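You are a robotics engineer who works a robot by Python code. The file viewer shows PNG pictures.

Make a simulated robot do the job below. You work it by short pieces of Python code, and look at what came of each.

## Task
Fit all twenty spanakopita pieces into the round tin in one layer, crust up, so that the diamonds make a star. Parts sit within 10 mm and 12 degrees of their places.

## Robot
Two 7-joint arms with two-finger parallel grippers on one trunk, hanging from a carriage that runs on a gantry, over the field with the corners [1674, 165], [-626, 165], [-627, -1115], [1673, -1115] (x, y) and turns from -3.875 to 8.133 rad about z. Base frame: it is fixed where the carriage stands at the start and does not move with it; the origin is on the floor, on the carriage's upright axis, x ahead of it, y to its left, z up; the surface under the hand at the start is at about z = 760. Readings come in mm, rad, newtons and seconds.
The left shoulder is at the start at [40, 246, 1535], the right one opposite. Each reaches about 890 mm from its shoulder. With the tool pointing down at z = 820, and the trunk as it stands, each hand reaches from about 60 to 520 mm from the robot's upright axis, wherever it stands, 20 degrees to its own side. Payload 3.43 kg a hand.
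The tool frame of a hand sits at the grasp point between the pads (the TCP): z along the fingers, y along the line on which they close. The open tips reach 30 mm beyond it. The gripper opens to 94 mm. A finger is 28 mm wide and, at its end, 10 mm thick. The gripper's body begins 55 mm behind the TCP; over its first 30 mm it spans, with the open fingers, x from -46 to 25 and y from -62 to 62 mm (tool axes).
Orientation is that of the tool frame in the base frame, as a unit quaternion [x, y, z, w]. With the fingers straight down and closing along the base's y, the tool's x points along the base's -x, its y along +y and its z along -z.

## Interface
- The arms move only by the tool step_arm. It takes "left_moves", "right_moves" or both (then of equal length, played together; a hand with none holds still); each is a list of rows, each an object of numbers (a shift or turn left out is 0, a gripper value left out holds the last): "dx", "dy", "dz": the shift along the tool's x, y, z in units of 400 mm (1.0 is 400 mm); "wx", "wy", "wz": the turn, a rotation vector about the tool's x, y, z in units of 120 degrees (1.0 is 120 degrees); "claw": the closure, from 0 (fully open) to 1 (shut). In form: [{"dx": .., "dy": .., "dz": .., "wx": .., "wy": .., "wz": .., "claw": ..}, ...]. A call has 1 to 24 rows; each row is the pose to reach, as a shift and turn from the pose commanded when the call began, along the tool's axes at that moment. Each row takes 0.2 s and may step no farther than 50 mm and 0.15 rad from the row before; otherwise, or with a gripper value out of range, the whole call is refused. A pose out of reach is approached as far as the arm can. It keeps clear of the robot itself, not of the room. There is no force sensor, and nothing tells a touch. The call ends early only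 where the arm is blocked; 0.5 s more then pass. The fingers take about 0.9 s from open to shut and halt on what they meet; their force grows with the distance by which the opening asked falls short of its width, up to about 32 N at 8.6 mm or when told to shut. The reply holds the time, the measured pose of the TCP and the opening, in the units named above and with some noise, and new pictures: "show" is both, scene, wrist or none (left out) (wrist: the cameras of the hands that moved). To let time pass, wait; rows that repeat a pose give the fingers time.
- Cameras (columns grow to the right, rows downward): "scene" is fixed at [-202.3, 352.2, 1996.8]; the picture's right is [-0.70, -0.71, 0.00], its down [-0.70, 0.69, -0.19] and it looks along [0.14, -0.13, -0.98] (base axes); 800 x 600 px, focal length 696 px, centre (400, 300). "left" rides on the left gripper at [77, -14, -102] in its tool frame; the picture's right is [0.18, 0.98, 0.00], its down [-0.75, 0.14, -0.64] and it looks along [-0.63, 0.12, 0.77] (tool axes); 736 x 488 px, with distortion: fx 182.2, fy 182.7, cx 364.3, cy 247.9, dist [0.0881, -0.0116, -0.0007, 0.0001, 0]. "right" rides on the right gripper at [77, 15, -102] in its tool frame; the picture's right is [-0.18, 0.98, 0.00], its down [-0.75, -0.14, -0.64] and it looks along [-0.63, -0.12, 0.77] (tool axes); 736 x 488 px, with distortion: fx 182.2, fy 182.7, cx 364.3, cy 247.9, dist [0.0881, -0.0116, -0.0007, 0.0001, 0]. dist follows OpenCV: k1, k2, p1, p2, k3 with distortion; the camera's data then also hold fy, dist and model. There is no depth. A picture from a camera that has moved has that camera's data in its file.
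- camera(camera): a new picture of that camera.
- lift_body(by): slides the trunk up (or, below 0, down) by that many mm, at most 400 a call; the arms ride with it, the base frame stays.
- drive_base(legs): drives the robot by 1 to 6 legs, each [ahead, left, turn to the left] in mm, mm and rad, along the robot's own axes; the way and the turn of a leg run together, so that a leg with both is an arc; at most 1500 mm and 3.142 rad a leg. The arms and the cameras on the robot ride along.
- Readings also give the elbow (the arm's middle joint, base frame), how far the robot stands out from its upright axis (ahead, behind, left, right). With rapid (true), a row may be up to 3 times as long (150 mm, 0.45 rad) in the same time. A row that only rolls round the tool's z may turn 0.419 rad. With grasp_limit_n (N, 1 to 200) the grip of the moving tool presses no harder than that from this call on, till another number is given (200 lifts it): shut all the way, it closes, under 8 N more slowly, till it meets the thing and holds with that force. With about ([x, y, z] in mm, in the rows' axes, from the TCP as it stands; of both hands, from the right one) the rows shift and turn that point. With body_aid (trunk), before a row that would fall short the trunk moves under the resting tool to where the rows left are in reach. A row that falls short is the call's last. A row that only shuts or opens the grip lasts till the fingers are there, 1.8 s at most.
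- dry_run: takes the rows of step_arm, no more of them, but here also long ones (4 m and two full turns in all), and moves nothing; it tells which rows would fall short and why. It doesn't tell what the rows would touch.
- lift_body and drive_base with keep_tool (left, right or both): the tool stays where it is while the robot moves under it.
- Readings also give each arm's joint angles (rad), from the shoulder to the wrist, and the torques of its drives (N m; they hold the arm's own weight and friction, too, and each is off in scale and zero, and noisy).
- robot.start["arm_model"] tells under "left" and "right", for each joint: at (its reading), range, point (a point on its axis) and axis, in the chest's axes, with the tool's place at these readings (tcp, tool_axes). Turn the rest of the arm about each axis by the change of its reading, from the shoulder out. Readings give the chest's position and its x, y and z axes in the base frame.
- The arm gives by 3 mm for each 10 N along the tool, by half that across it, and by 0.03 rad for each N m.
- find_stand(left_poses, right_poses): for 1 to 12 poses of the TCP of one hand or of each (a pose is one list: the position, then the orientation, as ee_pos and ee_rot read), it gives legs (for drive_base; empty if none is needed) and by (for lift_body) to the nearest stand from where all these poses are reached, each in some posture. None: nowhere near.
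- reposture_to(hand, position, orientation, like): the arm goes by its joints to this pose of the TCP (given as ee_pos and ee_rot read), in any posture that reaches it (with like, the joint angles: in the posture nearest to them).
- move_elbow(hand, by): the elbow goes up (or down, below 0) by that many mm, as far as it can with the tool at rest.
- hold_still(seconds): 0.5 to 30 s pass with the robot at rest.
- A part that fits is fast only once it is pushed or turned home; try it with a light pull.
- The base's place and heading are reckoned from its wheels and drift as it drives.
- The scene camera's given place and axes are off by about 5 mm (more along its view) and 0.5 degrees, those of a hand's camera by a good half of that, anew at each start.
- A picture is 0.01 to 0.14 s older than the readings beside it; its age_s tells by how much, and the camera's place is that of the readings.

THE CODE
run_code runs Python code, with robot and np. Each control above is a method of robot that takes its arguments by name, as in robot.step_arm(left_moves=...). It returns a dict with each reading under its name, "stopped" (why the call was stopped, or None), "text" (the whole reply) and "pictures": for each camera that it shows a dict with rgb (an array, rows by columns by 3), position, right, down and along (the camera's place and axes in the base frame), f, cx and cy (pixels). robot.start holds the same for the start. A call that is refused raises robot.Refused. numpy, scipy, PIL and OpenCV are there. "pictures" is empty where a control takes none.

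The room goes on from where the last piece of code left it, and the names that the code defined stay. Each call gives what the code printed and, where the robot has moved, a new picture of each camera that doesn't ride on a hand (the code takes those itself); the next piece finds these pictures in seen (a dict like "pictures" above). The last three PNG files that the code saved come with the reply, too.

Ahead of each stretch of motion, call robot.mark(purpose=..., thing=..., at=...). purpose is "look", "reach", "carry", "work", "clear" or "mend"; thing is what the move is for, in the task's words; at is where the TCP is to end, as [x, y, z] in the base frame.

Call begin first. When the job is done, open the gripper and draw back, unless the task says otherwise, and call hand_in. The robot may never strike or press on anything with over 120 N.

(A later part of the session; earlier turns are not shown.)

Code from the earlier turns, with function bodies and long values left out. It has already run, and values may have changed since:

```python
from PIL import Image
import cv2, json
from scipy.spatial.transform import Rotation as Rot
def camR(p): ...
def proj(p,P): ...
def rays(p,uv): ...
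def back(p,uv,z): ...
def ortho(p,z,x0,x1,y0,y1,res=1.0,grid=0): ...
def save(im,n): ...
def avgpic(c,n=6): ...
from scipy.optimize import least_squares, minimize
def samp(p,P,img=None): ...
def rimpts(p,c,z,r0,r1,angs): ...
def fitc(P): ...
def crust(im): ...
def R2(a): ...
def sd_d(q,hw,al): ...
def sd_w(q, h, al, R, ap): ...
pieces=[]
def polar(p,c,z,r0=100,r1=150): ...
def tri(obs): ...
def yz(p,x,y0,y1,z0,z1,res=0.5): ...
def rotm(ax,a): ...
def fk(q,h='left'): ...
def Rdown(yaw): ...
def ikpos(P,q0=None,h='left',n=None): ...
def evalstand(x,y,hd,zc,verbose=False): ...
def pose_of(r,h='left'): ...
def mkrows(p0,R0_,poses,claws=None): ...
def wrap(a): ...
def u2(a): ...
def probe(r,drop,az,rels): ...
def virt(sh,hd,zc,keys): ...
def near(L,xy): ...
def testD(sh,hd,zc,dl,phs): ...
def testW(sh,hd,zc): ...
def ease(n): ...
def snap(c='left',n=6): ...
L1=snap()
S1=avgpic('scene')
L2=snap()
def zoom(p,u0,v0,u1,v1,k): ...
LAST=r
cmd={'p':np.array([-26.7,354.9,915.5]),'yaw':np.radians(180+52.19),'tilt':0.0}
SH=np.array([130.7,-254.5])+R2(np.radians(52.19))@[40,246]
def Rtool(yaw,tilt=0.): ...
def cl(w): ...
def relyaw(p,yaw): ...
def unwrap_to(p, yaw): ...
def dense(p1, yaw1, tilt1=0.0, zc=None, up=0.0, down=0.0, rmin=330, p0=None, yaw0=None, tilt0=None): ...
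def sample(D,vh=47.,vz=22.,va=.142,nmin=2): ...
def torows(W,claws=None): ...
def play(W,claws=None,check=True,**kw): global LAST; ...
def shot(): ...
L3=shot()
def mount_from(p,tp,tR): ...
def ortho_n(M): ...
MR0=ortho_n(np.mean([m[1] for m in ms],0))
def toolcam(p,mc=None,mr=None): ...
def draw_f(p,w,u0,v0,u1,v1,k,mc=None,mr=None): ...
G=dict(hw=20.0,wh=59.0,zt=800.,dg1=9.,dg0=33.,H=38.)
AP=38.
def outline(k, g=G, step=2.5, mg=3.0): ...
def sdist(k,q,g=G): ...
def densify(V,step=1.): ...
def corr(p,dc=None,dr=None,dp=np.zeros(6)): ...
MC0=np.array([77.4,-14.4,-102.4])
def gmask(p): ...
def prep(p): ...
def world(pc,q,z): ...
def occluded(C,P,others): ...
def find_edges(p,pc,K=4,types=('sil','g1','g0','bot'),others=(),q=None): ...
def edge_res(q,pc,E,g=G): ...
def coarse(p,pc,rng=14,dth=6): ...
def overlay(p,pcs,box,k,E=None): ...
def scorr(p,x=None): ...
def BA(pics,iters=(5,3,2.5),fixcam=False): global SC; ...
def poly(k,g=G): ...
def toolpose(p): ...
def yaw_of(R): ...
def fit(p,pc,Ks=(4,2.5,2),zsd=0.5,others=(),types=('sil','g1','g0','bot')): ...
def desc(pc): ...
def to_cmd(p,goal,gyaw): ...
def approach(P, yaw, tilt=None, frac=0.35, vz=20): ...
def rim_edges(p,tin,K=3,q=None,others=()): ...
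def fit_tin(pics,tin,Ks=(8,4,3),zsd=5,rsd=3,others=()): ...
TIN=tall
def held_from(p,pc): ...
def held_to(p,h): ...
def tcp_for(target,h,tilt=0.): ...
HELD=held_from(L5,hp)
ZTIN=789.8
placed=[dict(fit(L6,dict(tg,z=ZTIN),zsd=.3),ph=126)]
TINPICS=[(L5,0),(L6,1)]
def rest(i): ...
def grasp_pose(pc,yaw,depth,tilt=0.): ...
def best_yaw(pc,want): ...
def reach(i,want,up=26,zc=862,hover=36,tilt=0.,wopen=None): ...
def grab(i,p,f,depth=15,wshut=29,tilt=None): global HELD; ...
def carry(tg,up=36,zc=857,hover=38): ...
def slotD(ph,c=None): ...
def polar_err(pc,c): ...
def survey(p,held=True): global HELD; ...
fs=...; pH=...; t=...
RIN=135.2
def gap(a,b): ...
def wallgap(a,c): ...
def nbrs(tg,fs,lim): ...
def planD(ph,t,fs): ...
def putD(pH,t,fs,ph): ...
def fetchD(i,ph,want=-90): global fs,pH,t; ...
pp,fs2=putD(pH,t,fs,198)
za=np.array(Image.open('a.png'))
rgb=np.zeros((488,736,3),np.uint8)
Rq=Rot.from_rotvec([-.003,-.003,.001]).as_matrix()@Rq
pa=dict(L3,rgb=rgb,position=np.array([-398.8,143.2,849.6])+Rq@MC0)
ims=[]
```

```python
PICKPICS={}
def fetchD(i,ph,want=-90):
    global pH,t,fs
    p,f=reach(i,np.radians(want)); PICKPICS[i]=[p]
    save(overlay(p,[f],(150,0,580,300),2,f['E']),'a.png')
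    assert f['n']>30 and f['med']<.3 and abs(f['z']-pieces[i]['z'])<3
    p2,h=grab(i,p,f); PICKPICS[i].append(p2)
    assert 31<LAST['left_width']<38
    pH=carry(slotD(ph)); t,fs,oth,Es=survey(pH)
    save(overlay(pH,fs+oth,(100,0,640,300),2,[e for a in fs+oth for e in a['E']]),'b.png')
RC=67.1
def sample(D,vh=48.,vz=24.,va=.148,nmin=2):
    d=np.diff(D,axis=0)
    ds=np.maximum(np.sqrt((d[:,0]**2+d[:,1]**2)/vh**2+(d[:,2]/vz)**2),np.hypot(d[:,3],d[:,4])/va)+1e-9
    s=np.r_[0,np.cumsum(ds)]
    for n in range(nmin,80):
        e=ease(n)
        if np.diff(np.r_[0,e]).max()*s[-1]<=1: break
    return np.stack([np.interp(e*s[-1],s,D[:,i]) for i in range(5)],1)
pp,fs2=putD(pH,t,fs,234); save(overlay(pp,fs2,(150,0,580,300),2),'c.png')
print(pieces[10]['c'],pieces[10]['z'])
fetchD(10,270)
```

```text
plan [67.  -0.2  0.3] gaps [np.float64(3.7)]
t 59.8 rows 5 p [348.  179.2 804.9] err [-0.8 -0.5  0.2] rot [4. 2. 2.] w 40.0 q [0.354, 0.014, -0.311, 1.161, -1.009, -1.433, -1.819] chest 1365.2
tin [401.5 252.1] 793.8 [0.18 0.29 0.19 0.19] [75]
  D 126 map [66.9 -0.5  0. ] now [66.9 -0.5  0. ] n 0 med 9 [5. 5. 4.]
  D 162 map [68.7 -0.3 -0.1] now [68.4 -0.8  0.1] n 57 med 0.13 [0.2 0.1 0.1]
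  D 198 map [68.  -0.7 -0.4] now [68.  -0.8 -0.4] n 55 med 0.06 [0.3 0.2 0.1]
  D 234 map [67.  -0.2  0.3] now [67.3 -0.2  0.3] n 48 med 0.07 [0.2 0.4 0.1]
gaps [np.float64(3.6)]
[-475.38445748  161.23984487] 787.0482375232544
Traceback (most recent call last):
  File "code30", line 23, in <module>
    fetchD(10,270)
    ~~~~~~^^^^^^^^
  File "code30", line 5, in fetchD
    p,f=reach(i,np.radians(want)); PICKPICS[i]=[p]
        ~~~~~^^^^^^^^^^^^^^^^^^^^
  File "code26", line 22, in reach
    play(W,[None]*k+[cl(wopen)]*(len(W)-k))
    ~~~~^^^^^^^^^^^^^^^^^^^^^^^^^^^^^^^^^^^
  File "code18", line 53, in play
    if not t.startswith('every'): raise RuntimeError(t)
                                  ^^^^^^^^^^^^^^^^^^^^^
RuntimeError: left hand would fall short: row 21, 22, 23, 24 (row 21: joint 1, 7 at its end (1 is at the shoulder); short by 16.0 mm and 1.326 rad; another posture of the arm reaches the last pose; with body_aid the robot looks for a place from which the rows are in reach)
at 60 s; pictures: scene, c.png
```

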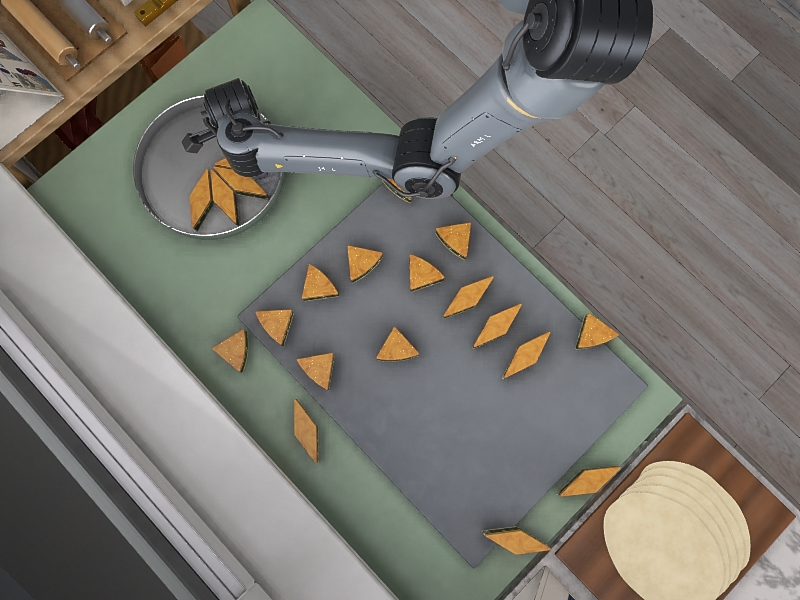

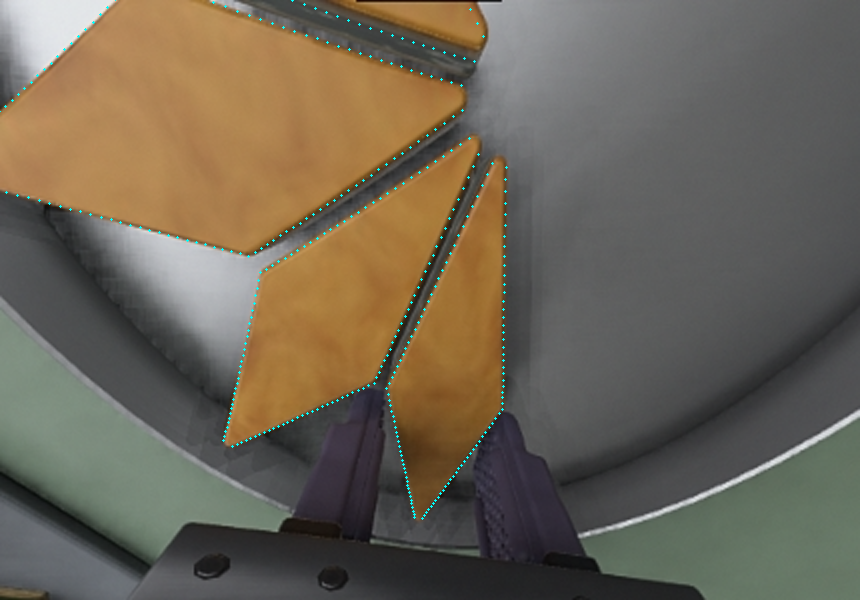

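```python
def dry(W):
    idx=np.unique(np.linspace(0,len(W)-1,min(24,len(W))).round().astype(int))
    return robot.dry_run(left_moves=torows(W[idx]))['text']
def route(P,yaw,tilt,up,zc,final=None,verbose=False):
    y1=unwrap_to(P,yaw); msgs=[]
    cands=[]
    for rmin in (340,380,420,460):
        for mode in (0,1,2):
            D=dense(P,y1,tilt,up=up,zc=zc,rmin=rmin)
            if mode:
                n0=29 if up>0 else 0; S=np.linspace(0,1,300); az=np.unwrap(np.arctan2(D[n0:,1]-SH[1],D[n0:,0]-SH[0])); az-=az[0]
                dr=(y1-cmd['yaw'])-az[-1]
                D[n0:,3]=cmd['yaw']+az+dr*S if mode==1 else cmd['yaw']+(y1-cmd['yaw'])*(1-(1-S)**1.5)
            W=sample(D); cands.append((len(W)+.01*len(cands),rmin,mode,W))
    for n,rmin,mode,W in sorted(cands,key=lambda a:a[0]):
        Wc=W if final is None else np.vstack([W,np.r_[final,y1,tilt]])
        tx=dry(Wc); msgs.append((len(W),rmin,mode,tx[:140]))
        if verbose: print(msgs[-1])
        if tx.startswith('every'): return W
    raise RuntimeError('\n'.join(map(str,msgs)))
def reach(i,want,up=26,zc=862,hover=36,tilt=0.,wopen=None):
    pc=pieces[i]; yaw=best_yaw(pc,want); dep=15 if pc['k']=='D' else 8
    g=grasp_pose(pc,yaw,dep,tilt); P=g+[0,0,hover]
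    W=route(P,yaw,tilt,up,zc,g,True)
    wopen=wopen or (54 if pc['k']=='D' else 76)
    k=int(np.argmax(W[:,2]>=cmd['p'][2]+up-1))+1
    robot.mark(purpose='reach',thing='spanakopita '+('diamond' if pc['k']=='D' else 'wedge'),at=g.round(1).tolist())
    play(W,[None]*k+[cl(wopen)]*(len(W)-k),check=False)
    p=prep(shot()); f=fit(p,coarse(p,pc,8,4.5),zsd=3,others=rest(i)); print('seen',desc(f),'shift',(f['c']-pc['c']).round(1))
    return p,f
def carry(tg,up=36,zc=857,hover=38):
    goal,y=tcp_for(tg,HELD,cmd['tilt']); P=goal+[0,0,hover]
    up=max(up,798+28+HELD['v'][2]+6-cmd['p'][2]) if cmd['tilt']==0 else up
    W=route(P,y,cmd['tilt'],up,zc,goal,True)
    robot.mark(purpose='carry',thing='spanakopita '+('diamond' if tg['k']=='D' else 'wedge'),at=goal.round(1).tolist())
    play(W,check=False)
    return prep(shot())
fetchD(10,270)
```

```text
(27, 340, 0, 'left hand would fall short: row 21, 22, 23, 24 (row 21: joint 1, 7 at its end (1 is at the shoulder); short by 9.0 mm and 1.326 rad; another')
(27, 380, 0, 'left hand would fall short: row 21, 22, 23, 24 (row 21: joint 1, 7 at its end (1 is at the shoulder); short by 9.0 mm and 1.326 rad; another')
(27, 380, 1, 'left hand would fall short: row 21, 22, 23, 24 (row 21: joint 1, 7 at its end (1 is at the shoulder); short by 9.0 mm and 1.309 rad; another')
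(27, 420, 0, 'left hand would fall short: row 21, 22, 23, 24 (row 21: joint 1, 7 at its end (1 is at the shoulder); short by 10.0 mm and 1.309 rad; anothe')
(27, 420, 1, 'left hand would fall short: row 21, 22, 23, 24 (row 21: joint 1, 7 at its end (1 is at the shoulder); short by 10.0 mm and 1.309 rad; anothe')
(27, 460, 1, 'left hand would fall short: row 21, 22, 23, 24 (row 21: joint 1, 7 at its end (1 is at the shoulder); short by 10.0 mm and 1.309 rad; anothe')
(28, 340, 1, 'left hand would fall short: row 21, 22, 23, 24 (row 21: joint 1, 7 at its end (1 is at the shoulder); short by 9.0 mm and 1.309 rad; another')
(28, 460, 0, 'left hand would fall short: row 21, 22, 23, 24 (row 21: joint 1, 7 at its end (1 is at the shoulder); short by 10.0 mm and 1.274 rad; anothe')
(29, 340, 2, 'left hand would fall short: row 19, 20, 21, 22, 23, 24 (row 19: joint 1, 7 at its end (1 is at the shoulder); short by 19.0 mm and 1.239 rad')
(29, 380, 2, 'left hand would fall short: row 19, 20, 21, 22, 23, 24 (row 19: joint 1, 7 at its end (1 is at the shoulder); short by 19.0 mm and 1.222 rad')
(29, 420, 2, 'left hand would fall short: row 19, 20, 21, 22, 23, 24 (row 19: joint 1, 7 at its end (1 is at the shoulder); short by 20.0 mm and 1.204 rad')
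(30, 460, 2, 'left hand would fall short: row 19, 20, 21, 22, 23, 24 (row 19: joint 1, 7 at its end (1 is at the shoulder); short by 10.0 mm and 1.326 rad')
Traceback (most recent call last):
  File "code31", line 39, in <module>
    fetchD(10,270)
    ~~~~~~^^^^^^^^
  File "code30", line 5, in fetchD
    p,f=reach(i,np.radians(want)); PICKPICS[i]=[p]
        ~~~~~^^^^^^^^^^^^^^^^^^^^
  File "code31", line 25, in reach
    W=route(P,yaw,tilt,up,zc,g,True)
  File "code31", line 21, in route
    raise RuntimeError('\n'.join(map(str,msgs)))
RuntimeError: (27, 340, 0, 'left hand would fall short: row 21, 22, 23, 24 (row 21: joint 1, 7 at its end (1 is at the shoulder); short by 9.0 mm and 1.326 rad; another')
(27, 380, 0, 'left hand would fall short: row 21, 22, 23, 24 (row 21: joint 1, 7 at its end (1 is at the shoulder); short by 9.0 mm and 1.326 rad; another')
(27, 380, 1, 'left hand would fall short: row 21, 22, 23, 24 (row 21: joint 1, 7 at its end (1 is at the shoulder); short by 9.0 mm and 1.309 rad; another')
(27, 420, 0, 'left hand would fall short: row 21, 22, 23, 24 (row 21: joint 1, 7 at its end (1 is at the shoulder); short by 10.0 mm and 1.309 rad; anothe')
(27, 420, 1, 'left hand would fall short: row 21, 22, 23, 24 (row 21: joint 1, 7 at its end (1 is at the shoulder); short by 10.0 mm and 1.309 rad; anothe')
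(27, 460, 1, 'left hand would fall short: row 21, 22, 23, 24 (row 21: joint 1, 7 at its end (1 is at the shoulder); short by 10.0 mm and 1.309 rad; anothe')
(28, 340, 1, 'left hand would fall short: row 21, 22, 23, 24 (row 21: joint 1, 7 at its end (1 is at the shoulder); short by 9.0 mm and 1.309 rad; another')
(28, 460, 0, 'left hand would fall short: row 21, 22, 23, 24 (row 21: joint 1, 7 at its end (1 is at the shoulder); short by 10.0 mm and 1.274 rad; anothe')
(29, 340, 2, 'left hand would fall short: row 19, 20, 21, 22, 23, 24 (row 19: joint 1, 7 at its end (1 is at the shoulder); short by 19.0 mm and 1.239 rad')
(29, 380, 2, 'left hand would fall short: row 19, 20, 21, 22, 23, 24 (row 19: joint 1, 7 at its end (1 is at the shoulder); short by 19.0 mm and 1.222 rad')
(29, 420, 2, 'left hand would fall short: row 19, 20, 21, 22, 23, 24 (row 19: joint 1, 7 at its end (1 is at the shoulder); short by 20.0 mm and 1.204 rad')
(30, 460, 2, 'left hand would fall short: row 19, 20, 21, 22, 23, 24 (row 19: joint 1, 7 at its end (1 is at the shoulder); short by 10.0 mm and 1.326 rad')
at 60 s; pictures: scene
```

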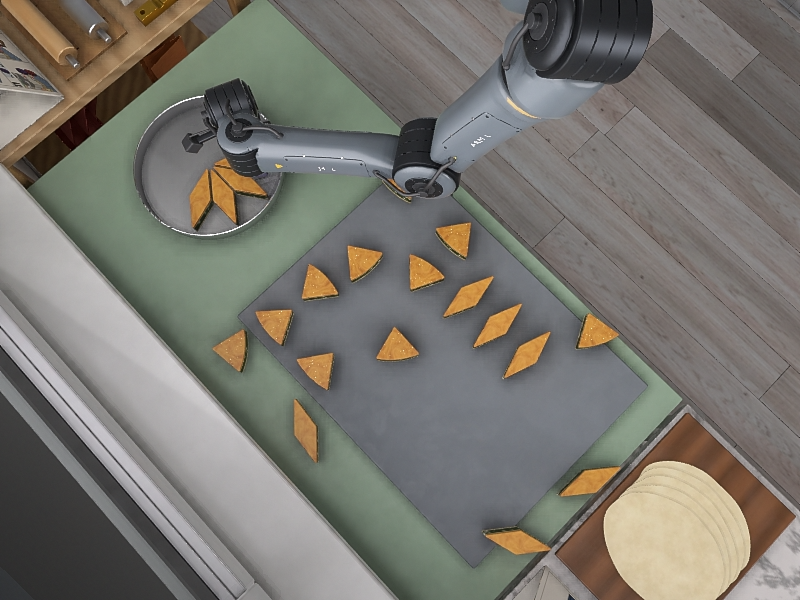

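```python
def mkrows(p0,R0_,poses,claws=None):
    rows=[]; prev=np.zeros(3)
    for i,(p,R) in enumerate(poses):
        d=R0_.T@(np.asarray(p)-p0)/400; v=Rot.from_matrix(R0_.T@R).as_rotvec(); n=np.linalg.norm(v)
        if n>1e-6:
            v2=v*(n-2*np.pi)/n
            if np.linalg.norm(v2-prev)<np.linalg.norm(v-prev): v=v2
        prev=v; w=v/np.radians(120)
        row=dict(dx=float(d[0]),dy=float(d[1]),dz=float(d[2]),wx=float(w[0]),wy=float(w[1]),wz=float(w[2]))
        if claws is not None and claws[i] is not None: row['claw']=float(claws[i])
        rows.append(row)
    return rows
fetchD(10,270)
```

```text
(27, 340, 0, 'every row is in reach')
t 66.1 rows 27 p [-468.3  182.3  837.5] err [-0.4  0.4 -0.5] rot [2. 1. 0.] w 54.0 q [-0.049, 0.325, 1.731, 1.255, -0.175, -1.583, -1.237] chest 1365.8
seen D c [-477.3  162. ] th 70.0 z 786.8 n 66 med 0.06 sd [0.1  0.75 0.22 1.02] shift [-2.   0.8]
t 68.9 rows 4 p [-468.1  179.5  801.9] err [ 0.  -1.9 -0.1] rot [ 1. -2. -1.] w 34.9 q [-0.065, 0.337, 1.719, 1.134, -0.169, -1.478, -1.234] chest 1365.8
held [22.1 -0.6 13.7] 0.1 n 43 med 0.06
(24, 340, 0, 'every row is in reach')
t 74.3 rows 24 p [404.6 163.3 840.5] err [ 0.1 -0.3 -1. ] rot [-1.  4. -1.] w 34.9 q [0.398, -0.113, -0.295, 1.141, -0.815, -1.552, -1.356] chest 1365.8
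held [22.3 -0.7 13.9] 0.3 n 41 med 0.1
tin [400.2 252. ] 793.7 [0.1  0.27 0.22 0.18] [91]
  D 126 map [66.9 -0.5  0. ] now [66.9 -0.5  0. ] n 0 med 9 [5. 5. 4.]
  D 162 map [68.7 -0.3 -0.1] now [68.7 -0.3  0.1] n 4 med 0.04 [4.2 3.3 2. ]
  D 198 map [68.  -0.7 -0.4] now [67.9 -0.8 -0.3] n 66 med 0.1 [0.2 0.  0.1]
  D 234 map [67.3 -0.2  0.3] now [67.6 -0.5  0.3] n 66 med 0.06 [0.1 0.3 0.1]
at 74 s; pictures: scene, a.png, b.png
```

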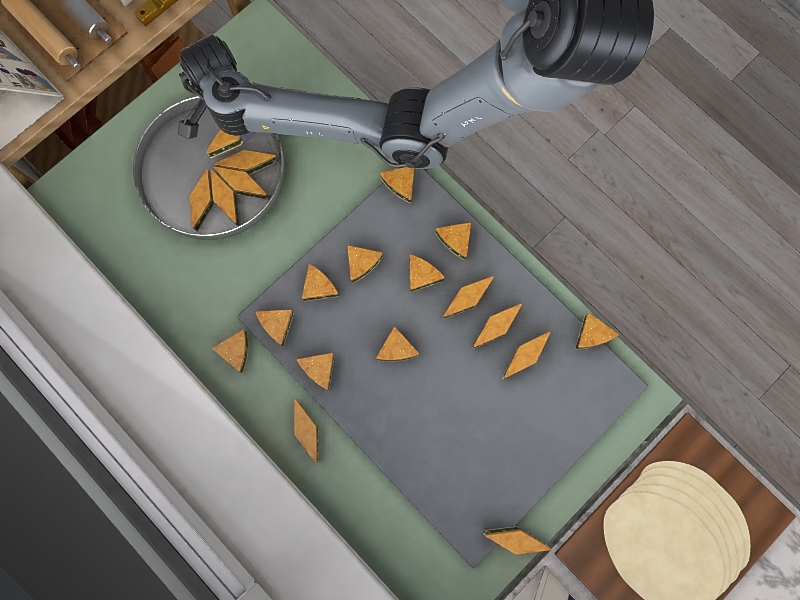

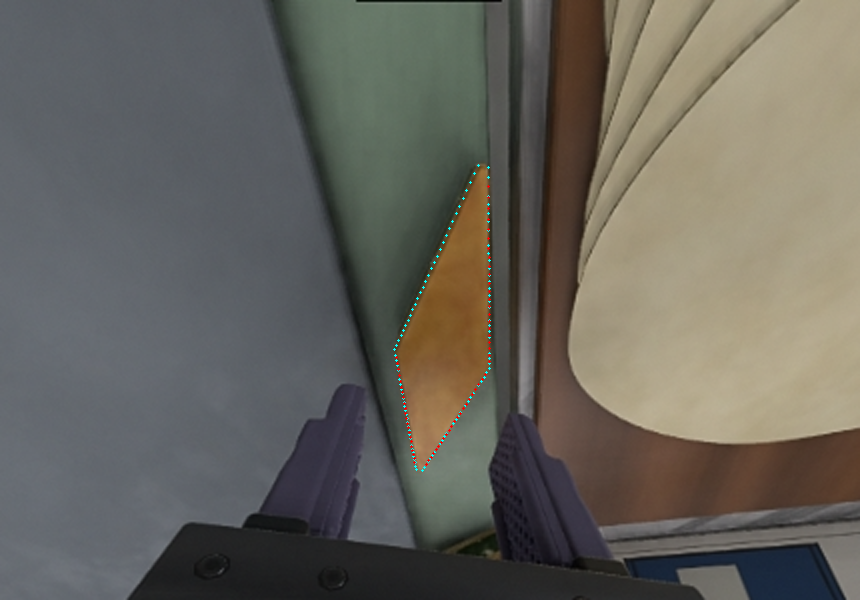

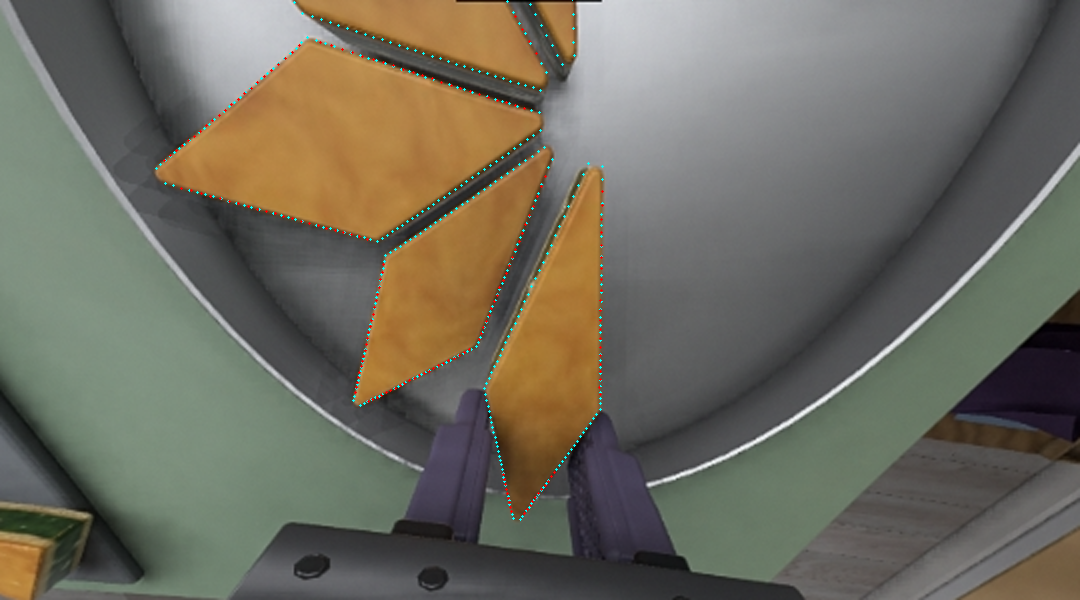

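```python
S2=prep(avgpic('scene',4))
for s_ in (S1,S2):
    tt,_=fit_tin([(s_,scorr(s_))],dict(TIN),Ks=(3,2),zsd=.1,rsd=.3); print(tt['c'].round(2),tt['r'].round(2),tt['n'])
for p,n in TINPICS+[(pH,4)]:
    tt,_=fit_tin([(p,None)],TIN,Ks=(5,3),zsd=3,rsd=.2,others=placed[:n]); print(np.degrees(p['cmd']['yaw']).round()%360,tt['c'].round(1),tt['z'].round(1),round(tt['med'],2),(toolpose(p)[0]-p['cmd']['p']).round(1),(p['tp']-p['cmd']['p']).round(1))
print(LAST['robot x, y, heading'],LAST['chest position'])
```

```text
[404.07 252.61] 138.99 [240]
[404.02 252.61] 138.95 [188]
307.0 [403.6 252.7] 793.3 0.13 [ 0.9  1.  -0.7] [ 0.6 -0.1 -0.9]
307.0 [402.1 251.9] 792.5 0.11 [-0.1  0.1 -2.3] [ 0.9 -0.3 -0.2]
342.0 [402.9 252.5] 793.6 0.14 [ 1.3  0.3 -0.2] [ 0.2 -0.2  0.9]
342.0 [402.9 252.1] 794.0 0.13 [ 0.4 -0.4 -0.2] [ 0.6  0.2 -0.2]
18.0 [402.1 253.2] 792.7 0.11 [ 0.   0.6 -0.8] [-0.3  0.4  0.4]
18.0 [402.3 253.6] 792.5 0.11 [-0.4  1.5 -1.8] [-1.3 -0.  -0.5]
54.0 [401.7 251.5] 793.5 0.11 [ 0.3 -0.8 -0.8] [ 0.1  0.5 -1.7]
54.0 [401.5 252.2] 793.9 0.08 [-0.3 -0.  -0. ] [-0.8 -0.5  0.2]
90.0 [400.2 252.1] 793.9 0.12 [-0.8  0.3 -0.4] [ 0.1 -0.3 -1. ]
[128.5, -254.9, 0.916] [130.4, -254.7, 1365.8]
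at 74 s; pictures: none, as the robot has not moved
```

```python
def move_map(c):
    d=np.array(c)-TIN['c']; TIN['c']=TIN['c']+d
    for pc in placed: pc['c']=pc['c']+d
def world(pc,q,z):
    Q=q@R2(pc['th']).T
    if 'tv' in pc:
        return np.c_[Q,np.broadcast_to(z-pc['z'],len(Q))]@Rot.from_rotvec([*pc['tv'],0]).as_matrix().T+np.r_[pc['c'],pc['z']]
    return np.c_[Q+pc['c'],np.broadcast_to(z,len(Q))]
def fit6(pics,pc,Ks=(6,4,2.5,2),zsd=5,tsd=.15,others=()):
    pc=dict(pc); pc.setdefault('tv',np.zeros(2)); z0=pc['z']; c0=pc['c'].copy(); tv0=pc['tv'].copy(); th0=pc['th']
    for K in Ks:
        Es=[(q,find_edges(p,pc,K if 'dist' in p else 2,('sil','g1','g0','bot') if 'dist' in p else ('sil',),others,q)) for p,q in pics]
        def f(x):
            a=dict(pc,c=x[:2],th=x[2]/50,z=x[3],tv=x[4:]/50)
            r=np.concatenate([edge_res(q,a,E) for q,E in Es])/.4
            return np.r_[np.sign(r)*np.sqrt(np.log1p(r*r))*.6,(x[3]-z0)/zsd,(x[:2]-c0)/8,(x[4:]/50-tv0)/tsd,(x[2]/50-th0)/.1]
        s=least_squares(f,[*pc['c'],pc['th']*50,pc['z'],*(pc['tv']*50)]); x=s.x
        pc.update(c=x[:2].copy(),th=x[2]/50,z=x[3],tv=x[4:]/50)
    r=np.concatenate([edge_res(q,pc,E) for q,E in Es]); pc['E']=Es[0][1]; pc['n']=len(r); pc['med']=np.median(abs(r)); pc['sd']=np.sqrt(np.diag(np.linalg.inv(s.jac.T@s.jac)))
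    return pc
move_map([401.,252.2])
pp,fs2=putD(pH,t,fs,270); save(overlay(pp,fs2,(150,0,580,300),2),'c.png')
g4=dict(pieces[4],z=794.,tv=np.array([0,-.14]))
f4=fit6([(L3,corr(L3)),(S1,scorr(S1))],g4,zsd=2,tsd=.05); print(desc(f4),np.degrees(f4['tv']).round(1))
save(overlay(L3,[f4],(520,170,680,290),6,f4['E']),'a.png')
```

```text
plan [67.  -0.2 -0. ] gaps [np.float64(3.7)]
t 75.8 rows 5 p [401.4 162.2 803.3] err [ 0.  -0.1 -0.7] rot [0. 3. 2.] w 41.1 q [0.424, -0.066, -0.401, 1.037, -0.747, -1.414, -1.351] chest 1365.7
tin [401.9 252.5] 793.5 [0.1  0.33 0.19 0.19] [74]
  D 126 map [66.9 -0.5  0. ] now [66.9 -0.5  0. ] n 0 med 9 [5. 5. 4.]
  D 162 map [68.7 -0.3 -0.1] now [68.6 -0.   0.2] n 14 med 0.08 [5.  0.3 0.6]
  D 198 map [68.  -0.8 -0.3] now [68.1 -0.8 -0.4] n 55 med 0.08 [0.2 0.  0.1]
  D 234 map [67.5 -0.4  0.3] now [67.8 -0.7  0.3] n 54 med 0.04 [0.2 0.4 0.1]
  D 270 map [67.  -0.2 -0. ] now [69.1 -0.  -0.3] n 48 med 0.06 [0.1 0.5 0.1]
gaps [np.float64(4.7)]
D c [-458.5  319.3] th 33.5 z 794.9 n 213 med 0.08 sd [0.37 0.22 0.31 0.19 0.41 0.27] [  0.5 -11.3]
at 76 s; pictures: scene, c.png, a.png
```

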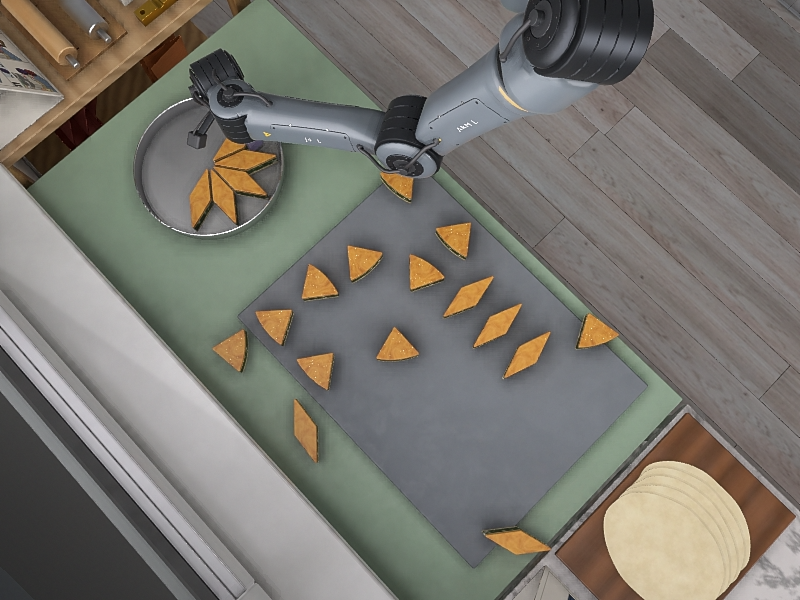

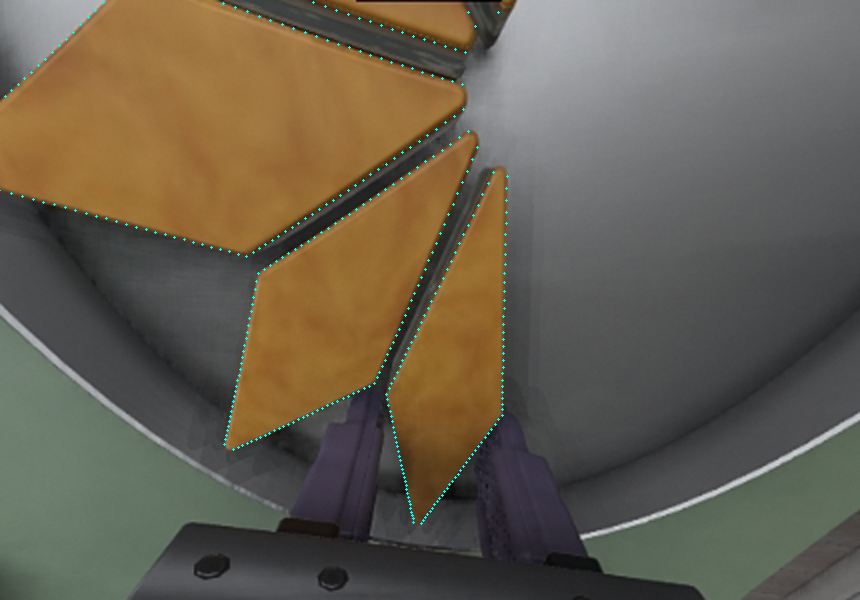

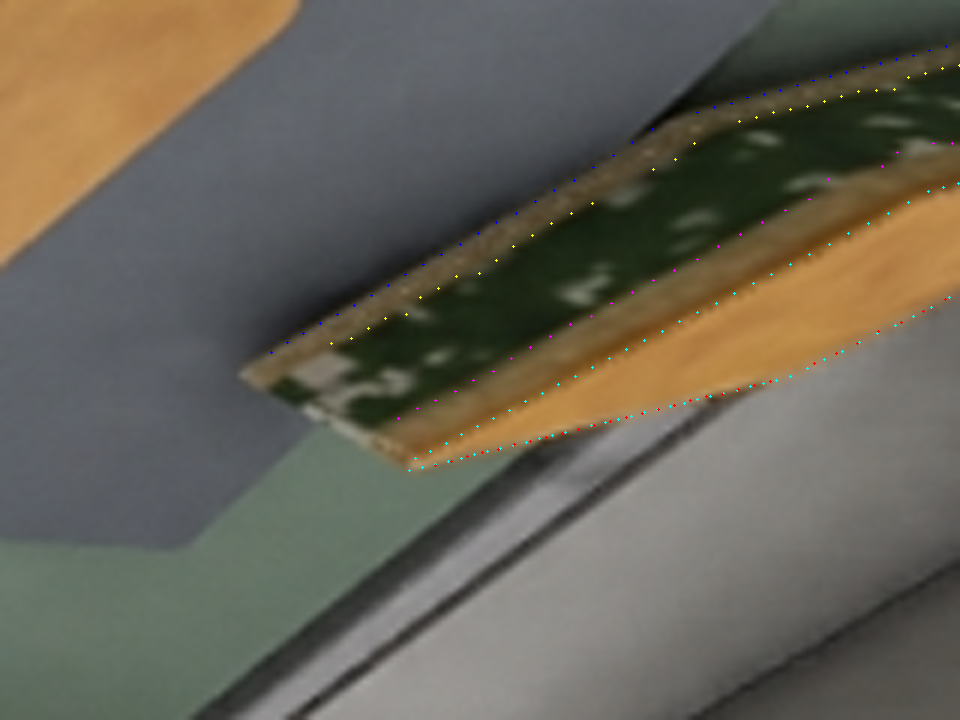

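```python
cmd['roll']=0.
def Rtool(yaw,tilt=0.,roll=0.): return Rdown(yaw)@rotm([0,1,0],tilt)@rotm([1,0,0],roll)
def ytr(R,yaw_near):
    a,b,c=Rot.from_matrix(Rdown(yaw_near).T@R).as_euler('ZYX'); return yaw_near-a,b,c
def state(): return np.r_[cmd['p'],cmd['yaw'],cmd['tilt'],cmd['roll']]
def sample(D,vh=48.,vz=24.,va=.148,nmin=2):
    d=np.diff(D,axis=0)
    ds=np.maximum(np.sqrt((d[:,0]**2+d[:,1]**2)/vh**2+(d[:,2]/vz)**2),np.linalg.norm(d[:,3:],axis=1)/va)+1e-9
    s=np.r_[0,np.cumsum(ds)]
    for n in range(nmin,80):
        e=ease(n)
        if np.diff(np.r_[0,e]).max()*s[-1]<=1: break
    return np.stack([np.interp(e*s[-1],s,D[:,i]) for i in range(D.shape[1])],1)
def torows(W,claws=None):
    return mkrows(cmd['p'],Rtool(*state()[3:]),[(w[:3],Rtool(*w[3:])) for w in W],claws)
def play(W,claws=None,check=True,**kw):
    global LAST
    W=np.asarray(W); claws=[None]*len(W) if claws is None else list(claws)
    if check:
        t=dry(W)
        if not t.startswith('every'): raise RuntimeError(t)
    k=int(np.ceil(len(W)/24))
    for ix in np.array_split(np.arange(len(W)),k):
        r=robot.step_arm(left_moves=torows(W[ix],[claws[i] for i in ix]),**kw); LAST=r
        w=W[ix[-1]]; cmd.update(p=w[:3].copy(),yaw=w[3],tilt=w[4],roll=w[5])
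        if r['stopped']: raise RuntimeError(r['text'])
    p,R=pose_of(r); e=Rot.from_matrix(R@Rtool(*state()[3:]).T).as_rotvec()
    print(f"t {r['t']} rows {len(W)} p {p} err {(p-cmd['p']).round(1)} rot {(e*1000).round(0)} w {r['left_width']} q {np.round(r['left_joint angles'],2)} chest {r['chest position'][2]}")
    return r
def route(P,yaw,tilt,up,zc,final=None,verbose=False,roll=0.,down=0.):
    y1=unwrap_to(P,yaw); msgs=[]; cands=[]
    for rmin in (340,380,420,460):
        for mode in (0,1,2):
            D=dense(P,y1,tilt,up=up,zc=zc,rmin=rmin,down=down); n0=29 if up>0 else 0; S=np.linspace(0,1,300); sl=slice(n0,n0+300)
            D=np.c_[D,np.r_[np.full(n0,cmd['roll']),cmd['roll']+(roll-cmd['roll'])*S,np.full(len(D)-n0-300,roll)]]
            if mode:
                az=np.unwrap(np.arctan2(D[sl,1]-SH[1],D[sl,0]-SH[0])); az-=az[0]
                dr=(y1-cmd['yaw'])-az[-1]
                D[sl,3]=cmd['yaw']+az+dr*S if mode==1 else cmd['yaw']+(y1-cmd['yaw'])*(1-(1-S)**1.5)
            W=sample(D); cands.append((len(W)+.01*len(cands),rmin,mode,W))
    for n,rmin,mode,W in sorted(cands,key=lambda a:a[0]):
        Wc=W if final is None else np.vstack([W,np.r_[final,y1,tilt,roll]])
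        tx=dry(Wc); msgs.append((len(W),rmin,mode,tx[:160]))
        if tx.startswith('every'):
            if len(msgs)>1: print(msgs[-1],'after',len(msgs)-1,'refused:',msgs[0])
            return W
    raise RuntimeError('\n'.join(map(str,msgs[:4])))
def approach(P,yaw,tilt=None,frac=.35,vz=20,roll=None):
    tilt=cmd['tilt'] if tilt is None else tilt; roll=cmd['roll'] if roll is None else roll
    S=np.linspace(0,1,100); h=np.sin(np.pi/2*np.clip(S/frac,0,1))[:,None]
    a=state(); b=np.r_[P,yaw,tilt,roll]
    D=a+(b-a)*h; D[:,2]=a[2]+(b-a)[2]*S
    return sample(D,vz=vz,nmin=3)
def tilted_grasp(pc,want,depth):
    yaw=best_yaw(pc,want); Rt=Rot.from_rotvec([*pc['tv'],0]).as_matrix(); R=Rt@Rdown(yaw)
    v=np.array([22,0,30-depth]) if pc['k']=='D' else np.r_[(Rdown(yaw).T@np.r_[(AP-(1+G['wh'])/2)*u2(pc['th']),0])[:2],30-depth]
    return np.r_[pc['c'],pc['z']]-R@v,ytr(R,yaw),R
g,(yw,tl,rl),Rg=tilted_grasp(f4,np.radians(-146),15); print(g,np.degrees([yw,tl,rl]))
assert np.allclose(Rtool(yw,tl,rl),Rg,atol=1e-6)
P=g-Rg[:,2]*36
W=route(P,yw,tl,26,862,g,roll=rl); print(len(W))
k=int(np.argmax(W[:,2]>=cmd['p'][2]+25))+1
robot.mark(purpose='reach',thing='spanakopita diamond',at=g.round(1).tolist())
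play(W,[None]*k+[cl(54)]*(len(W)-k),check=False)
p=prep(shot()); PICKPICS[4]=[p]
f4b=fit6([(p,corr(p))],f4,zsd=1,tsd=.02); print(desc(f4b),np.degrees(f4b['tv']).round(1))
save(overlay(p,[f4b],(150,0,580,300),3,f4b['E']),'a.png')
```

```text
[-443.44046382  331.32159213  813.27741233] [-146.00869613   -9.68216647    5.90332081]
23
t 80.9 rows 23 p [-451.   329.7  848. ] err [-0.5 -1.3 -0.6] rot [0. 1. 3.] w 53.7 q [ 0.08  0.77  1.6   0.58 -0.26 -1.49 -1.66] chest 1365.8
D c [-456.8  320.5] th 33.3 z 794.9 n 44 med 0.05 sd [0.99 0.7  0.35 0.99 0.97 0.84] [  0.6 -11.5]
at 81 s; pictures: scene, a.png
```

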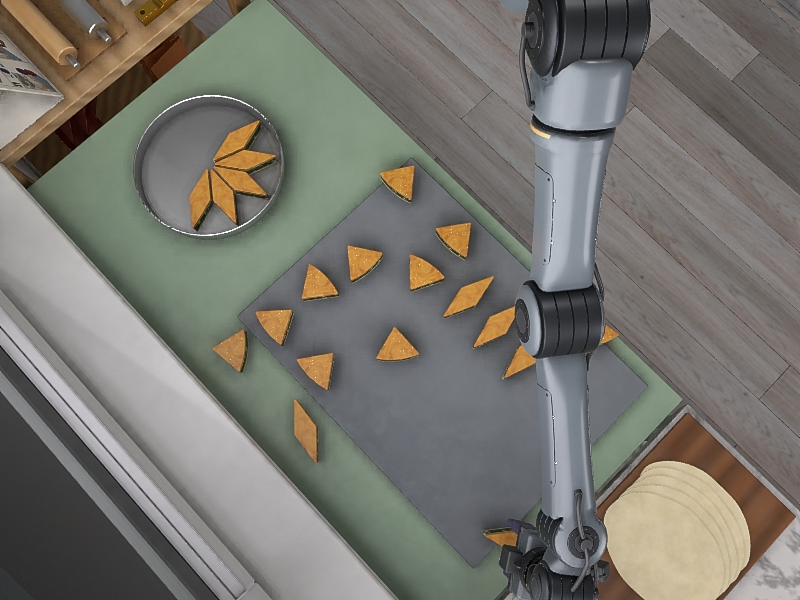

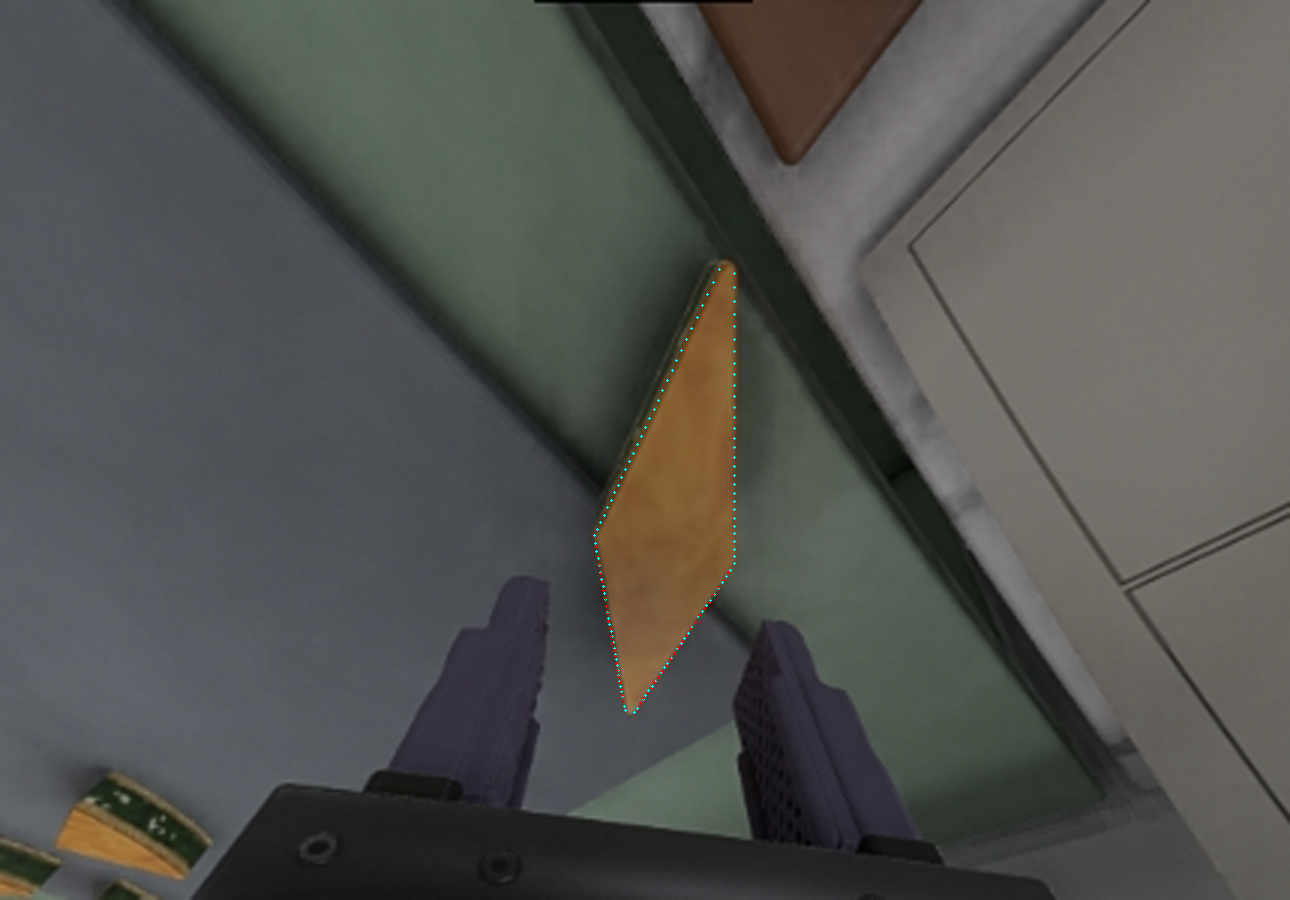

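```python
g,(yw,tl,rl),Rg=tilted_grasp(f4b,cmd['yaw'],15)
P=cmd['p']+(g-toolpose(p)[0]); P[2]=g[2]
a=state(); b=np.r_[P,yw,tl,rl]; W=sample(a+(b-a)*np.linspace(0,1,50)[:,None],vz=20,nmin=3); print(W.round(2))
play(np.vstack([W,W[-1]]),[None]*len(W)+[cl(29)])
p2=prep(shot()); PICKPICS[4].append(p2)
h=fit6([(p2,corr(p2))],f4b,zsd=.7,tsd=.02); print(desc(h),np.degrees(h['tv']).round(1))
tp,tR=toolpose(p2); Rp=Rot.from_rotvec([*h['tv'],0]).as_matrix()@rotm([0,0,1],h['th']); ax=tR.T@Rp[:,0]; ax*=np.sign(ax[0])
HELD=dict(k='D',v=tR.T@(np.r_[h['c'],h['z']]-tp),dth=-np.arctan2(ax[1],ax[0])); print(HELD,(tR.T@Rp[:,2]).round(3))
pieces[4]['gone']=1
assert 31<LAST['left_width']<38
def carry(tg,up=36,zc=857,hover=38,tilt=0.):
    goal,y=tcp_for(tg,HELD,tilt); P=goal+[0,0,hover]
    if cmd['tilt']==0 and cmd['roll']==0: up=max(up,798+28+HELD['v'][2]+6-cmd['p'][2])
    W=route(P,y,tilt,up,zc,goal)
    robot.mark(purpose='carry',thing='spanakopita '+('diamond' if tg['k']=='D' else 'wedge'),at=goal.round(1).tolist())
    play(W,check=False)
    return prep(shot())
pH=carry(slotD(306),up=46,zc=861); t,fs,oth,Es=survey(pH)
h6=fit6([(pH,corr(pH))],oth[0],Ks=(3,2),zsd=1,tsd=.05); print(desc(h6),np.degrees(h6['tv']).round(1))
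save(overlay(pH,fs+oth,(100,0,640,300),2.5,[e for a in fs+oth for e in a['E']]),'b.png')
```

```text
[[-448.19  331.71  838.89    3.73   -0.17    0.1 ]
 [-443.82  333.01  820.59    3.73   -0.17    0.1 ]
 [-442.09  333.52  813.38    3.73   -0.17    0.1 ]]
t 83.9 rows 4 p [-443.   333.6  813.6] err [-0.9  0.1  0.2] rot [-1.  6. -4.] w 33.8 q [ 0.1   0.86  1.56  0.31 -0.16 -1.31 -1.74] chest 1365.1
D c [-458.1  321.8] th 33.6 z 794.9 n 22 med 0.04 sd [1.16 0.99 0.77 0.7  0.99 0.95] [  0.5 -11.4]
{'k': 'D', 'v': array([22.74687276, -0.15328879, 13.70359355]), 'dth': np.float64(0.0098024655464546)} [ 0.005  0.002 -1.   ]
t 89.1 rows 24 p [455.2 179.9 842.2] err [1.4 0.4 0.7] rot [-5.  3.  1.] w 33.8 q [ 0.55 -0.17 -0.36  0.9  -0.55 -1.46 -0.92] chest 1365.1
held [23.3 -0.1 13.7] 0.7 n 45 med 0.06
tin [401.3 252. ] 792.7 [0.21 0.19 0.22 0.18] [90]
  D 126 map [66.9 -0.5  0. ] now [66.9 -0.5  0. ] n 0 med 9 [5. 5. 4.]
  D 162 map [68.7 -0.3 -0.1] now [68.7 -0.3 -0.1] n 0 med 9 [5. 5. 4.]
  D 198 map [68.  -0.8 -0.3] now [67.9 -1.  -0.3] n 3 med 0.04 [5.  2.3 2.5]
  D 234 map [67.5 -0.4  0.3] now [67.5 -0.8  0.4] n 66 med 0.05 [0.2 0.1 0.1]
  D 270 map [69.1 -0.  -0.3] now [68.9 -0.  -0.3] n 66 med 0.09 [0.1 0.3 0.1]
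D c [442. 198.] th 126.0 z 826.4 n 45 med 0.05 sd [0.78 0.71 0.21 0.82 1.9  1.93] [-0.4 -0.3]
at 89 s; pictures: scene, b.png
```

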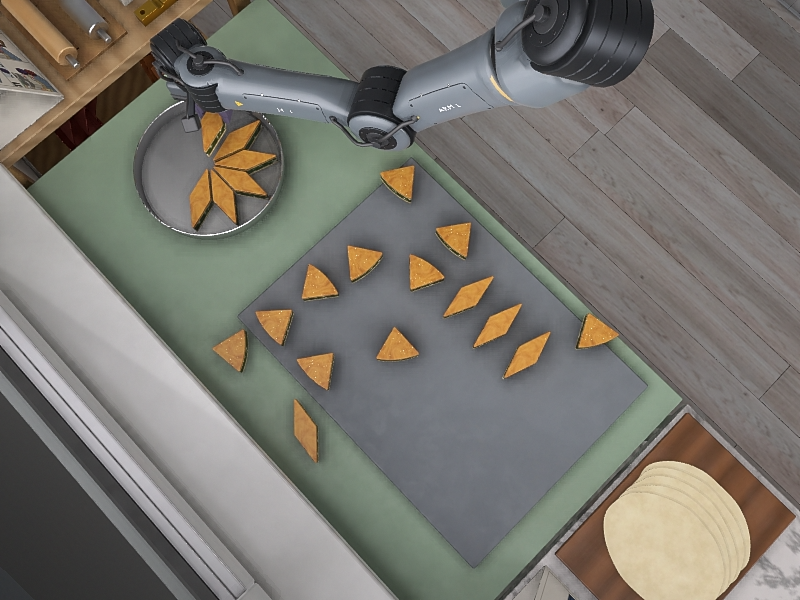

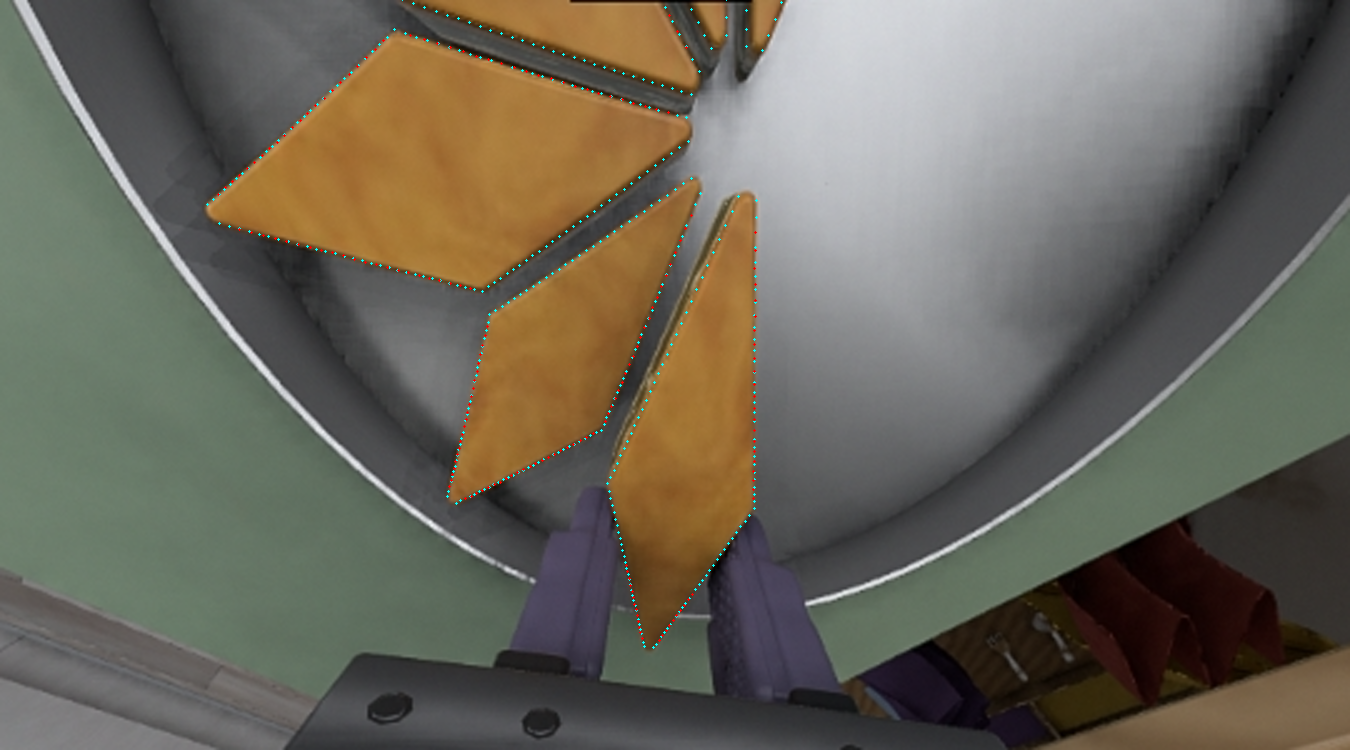

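```python
RC=66.4
def planD(ph,t,fs):
    nom=slotD(ph,t['c']); nb=nbrs(nom,fs,40)
    def mk(x): return dict(nom,c=nom['c']+x[:2],th=nom['th']+x[2]/50)
    def cost(x):
        a=mk(x); return (x**2).sum()+sum(1.5*(gap(a,b)-3.3)**2+10*max(0,2.6-gap(a,b))**2 for b in nb)
    s=minimize(cost,np.zeros(3),method='Nelder-Mead',options=dict(xatol=.02,fatol=.002,initial_simplex=np.vstack([np.zeros(3),np.eye(3)*.6])))
    a=mk(s.x); a['z']=ZTIN+t['z']-TIN['z']; print('plan',polar_err(a,t['c']),'gaps',[round(gap(a,b),1) for b in nb]); return a
pp,fs2=putD(pH,t,fs,306); save(overlay(pp,fs2,(150,0,580,300),2),'c.png')
for ph in (342,90):
    g,y=tcp_for(slotD(ph),HELD); y=unwrap_to(g,y)
    print(ph,dry(np.array([state()+[0,0,40,0,0,0],np.r_[g+[0,0,38],y,0,0],np.r_[g,y,0,0]])))
def xline(p,y,z,col,im,k=2):
    u=(proj(corr(p),np.c_[np.arange(-400,600,10.),np.full(100,y),np.full(100,z)])+.5)*k-.5
    for a in u:
        if abs(a).max()<4000: cv2.circle(im,(int(a[0]),int(a[1])),1,col,-1)
ims=[]
for p in (L1,L2):
    im=zoom(p,0,0,736,488,2).copy(); xline(p,520,900,(255,0,0),im); xline(p,520,870,(0,0,255),im); ims.append(im[100:700,700:])
save(np.hstack(ims),'a.png'); print(desc(pieces[0]))
```

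```text
plan [66.4 -0.   0. ] gaps [np.float64(3.3)]
t 90.6 rows 5 p [452.1 180.  804.1] err [0.2 0.  0.3] rot [-0. -4.  1.] w 39.7 q [ 0.58 -0.16 -0.44  0.77 -0.49 -1.32 -0.94] chest 1365.0
tin [400.  251.7] 791.9 [0.24 0.27 0.19 0.19] [73]
  D 126 map [66.9 -0.5  0. ] now [66.9 -0.5  0. ] n 0 med 9 [5. 5. 4.]
  D 162 map [68.7 -0.3 -0.1] now [68.7 -0.3 -0.1] n 0 med 9 [5. 5. 4.]
  D 198 map [68.  -0.8 -0.3] now [68.  -0.8 -0.8] n 8 med 0.1 [4.1 2.9 0.8]
  D 234 map [67.5 -0.6  0.4] now [67.7 -0.7  0.5] n 60 med 0.07 [0.2 0.1 0.1]
  D 270 map [69.  -0.  -0.3] now [69.1 -0.1 -0.1] n 51 med 0.04 [0.1 0.4 0.1]
  D 306 map [66.4 -0.   0. ] now [65.2 -0.7  0.4] n 51 med 0.06 [0.4 0.3 0.1]
gaps [np.float64(2.4)]
342 left hand would fall short: row 3 (row 3: the arm is stretched; short by 10.0 mm and 0.0 rad; the last pose is in reach with the trunk moved by -150.0 mm; with body_aid the robot looks for a place from which the rows are in reach)
90 left hand would fall short: row 3 (row 3: the arm is stretched; short by 11.0 mm and 0.0 rad; the last pose is in reach with the trunk moved by -150.0 mm; with body_aid the robot looks for a place from which the rows are in reach)
D c [-78.1 451.1] th 156.4 z 787.0 n None med 0.00 sd 0
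at 91 s; pictures: scene, c.png, a.png
```

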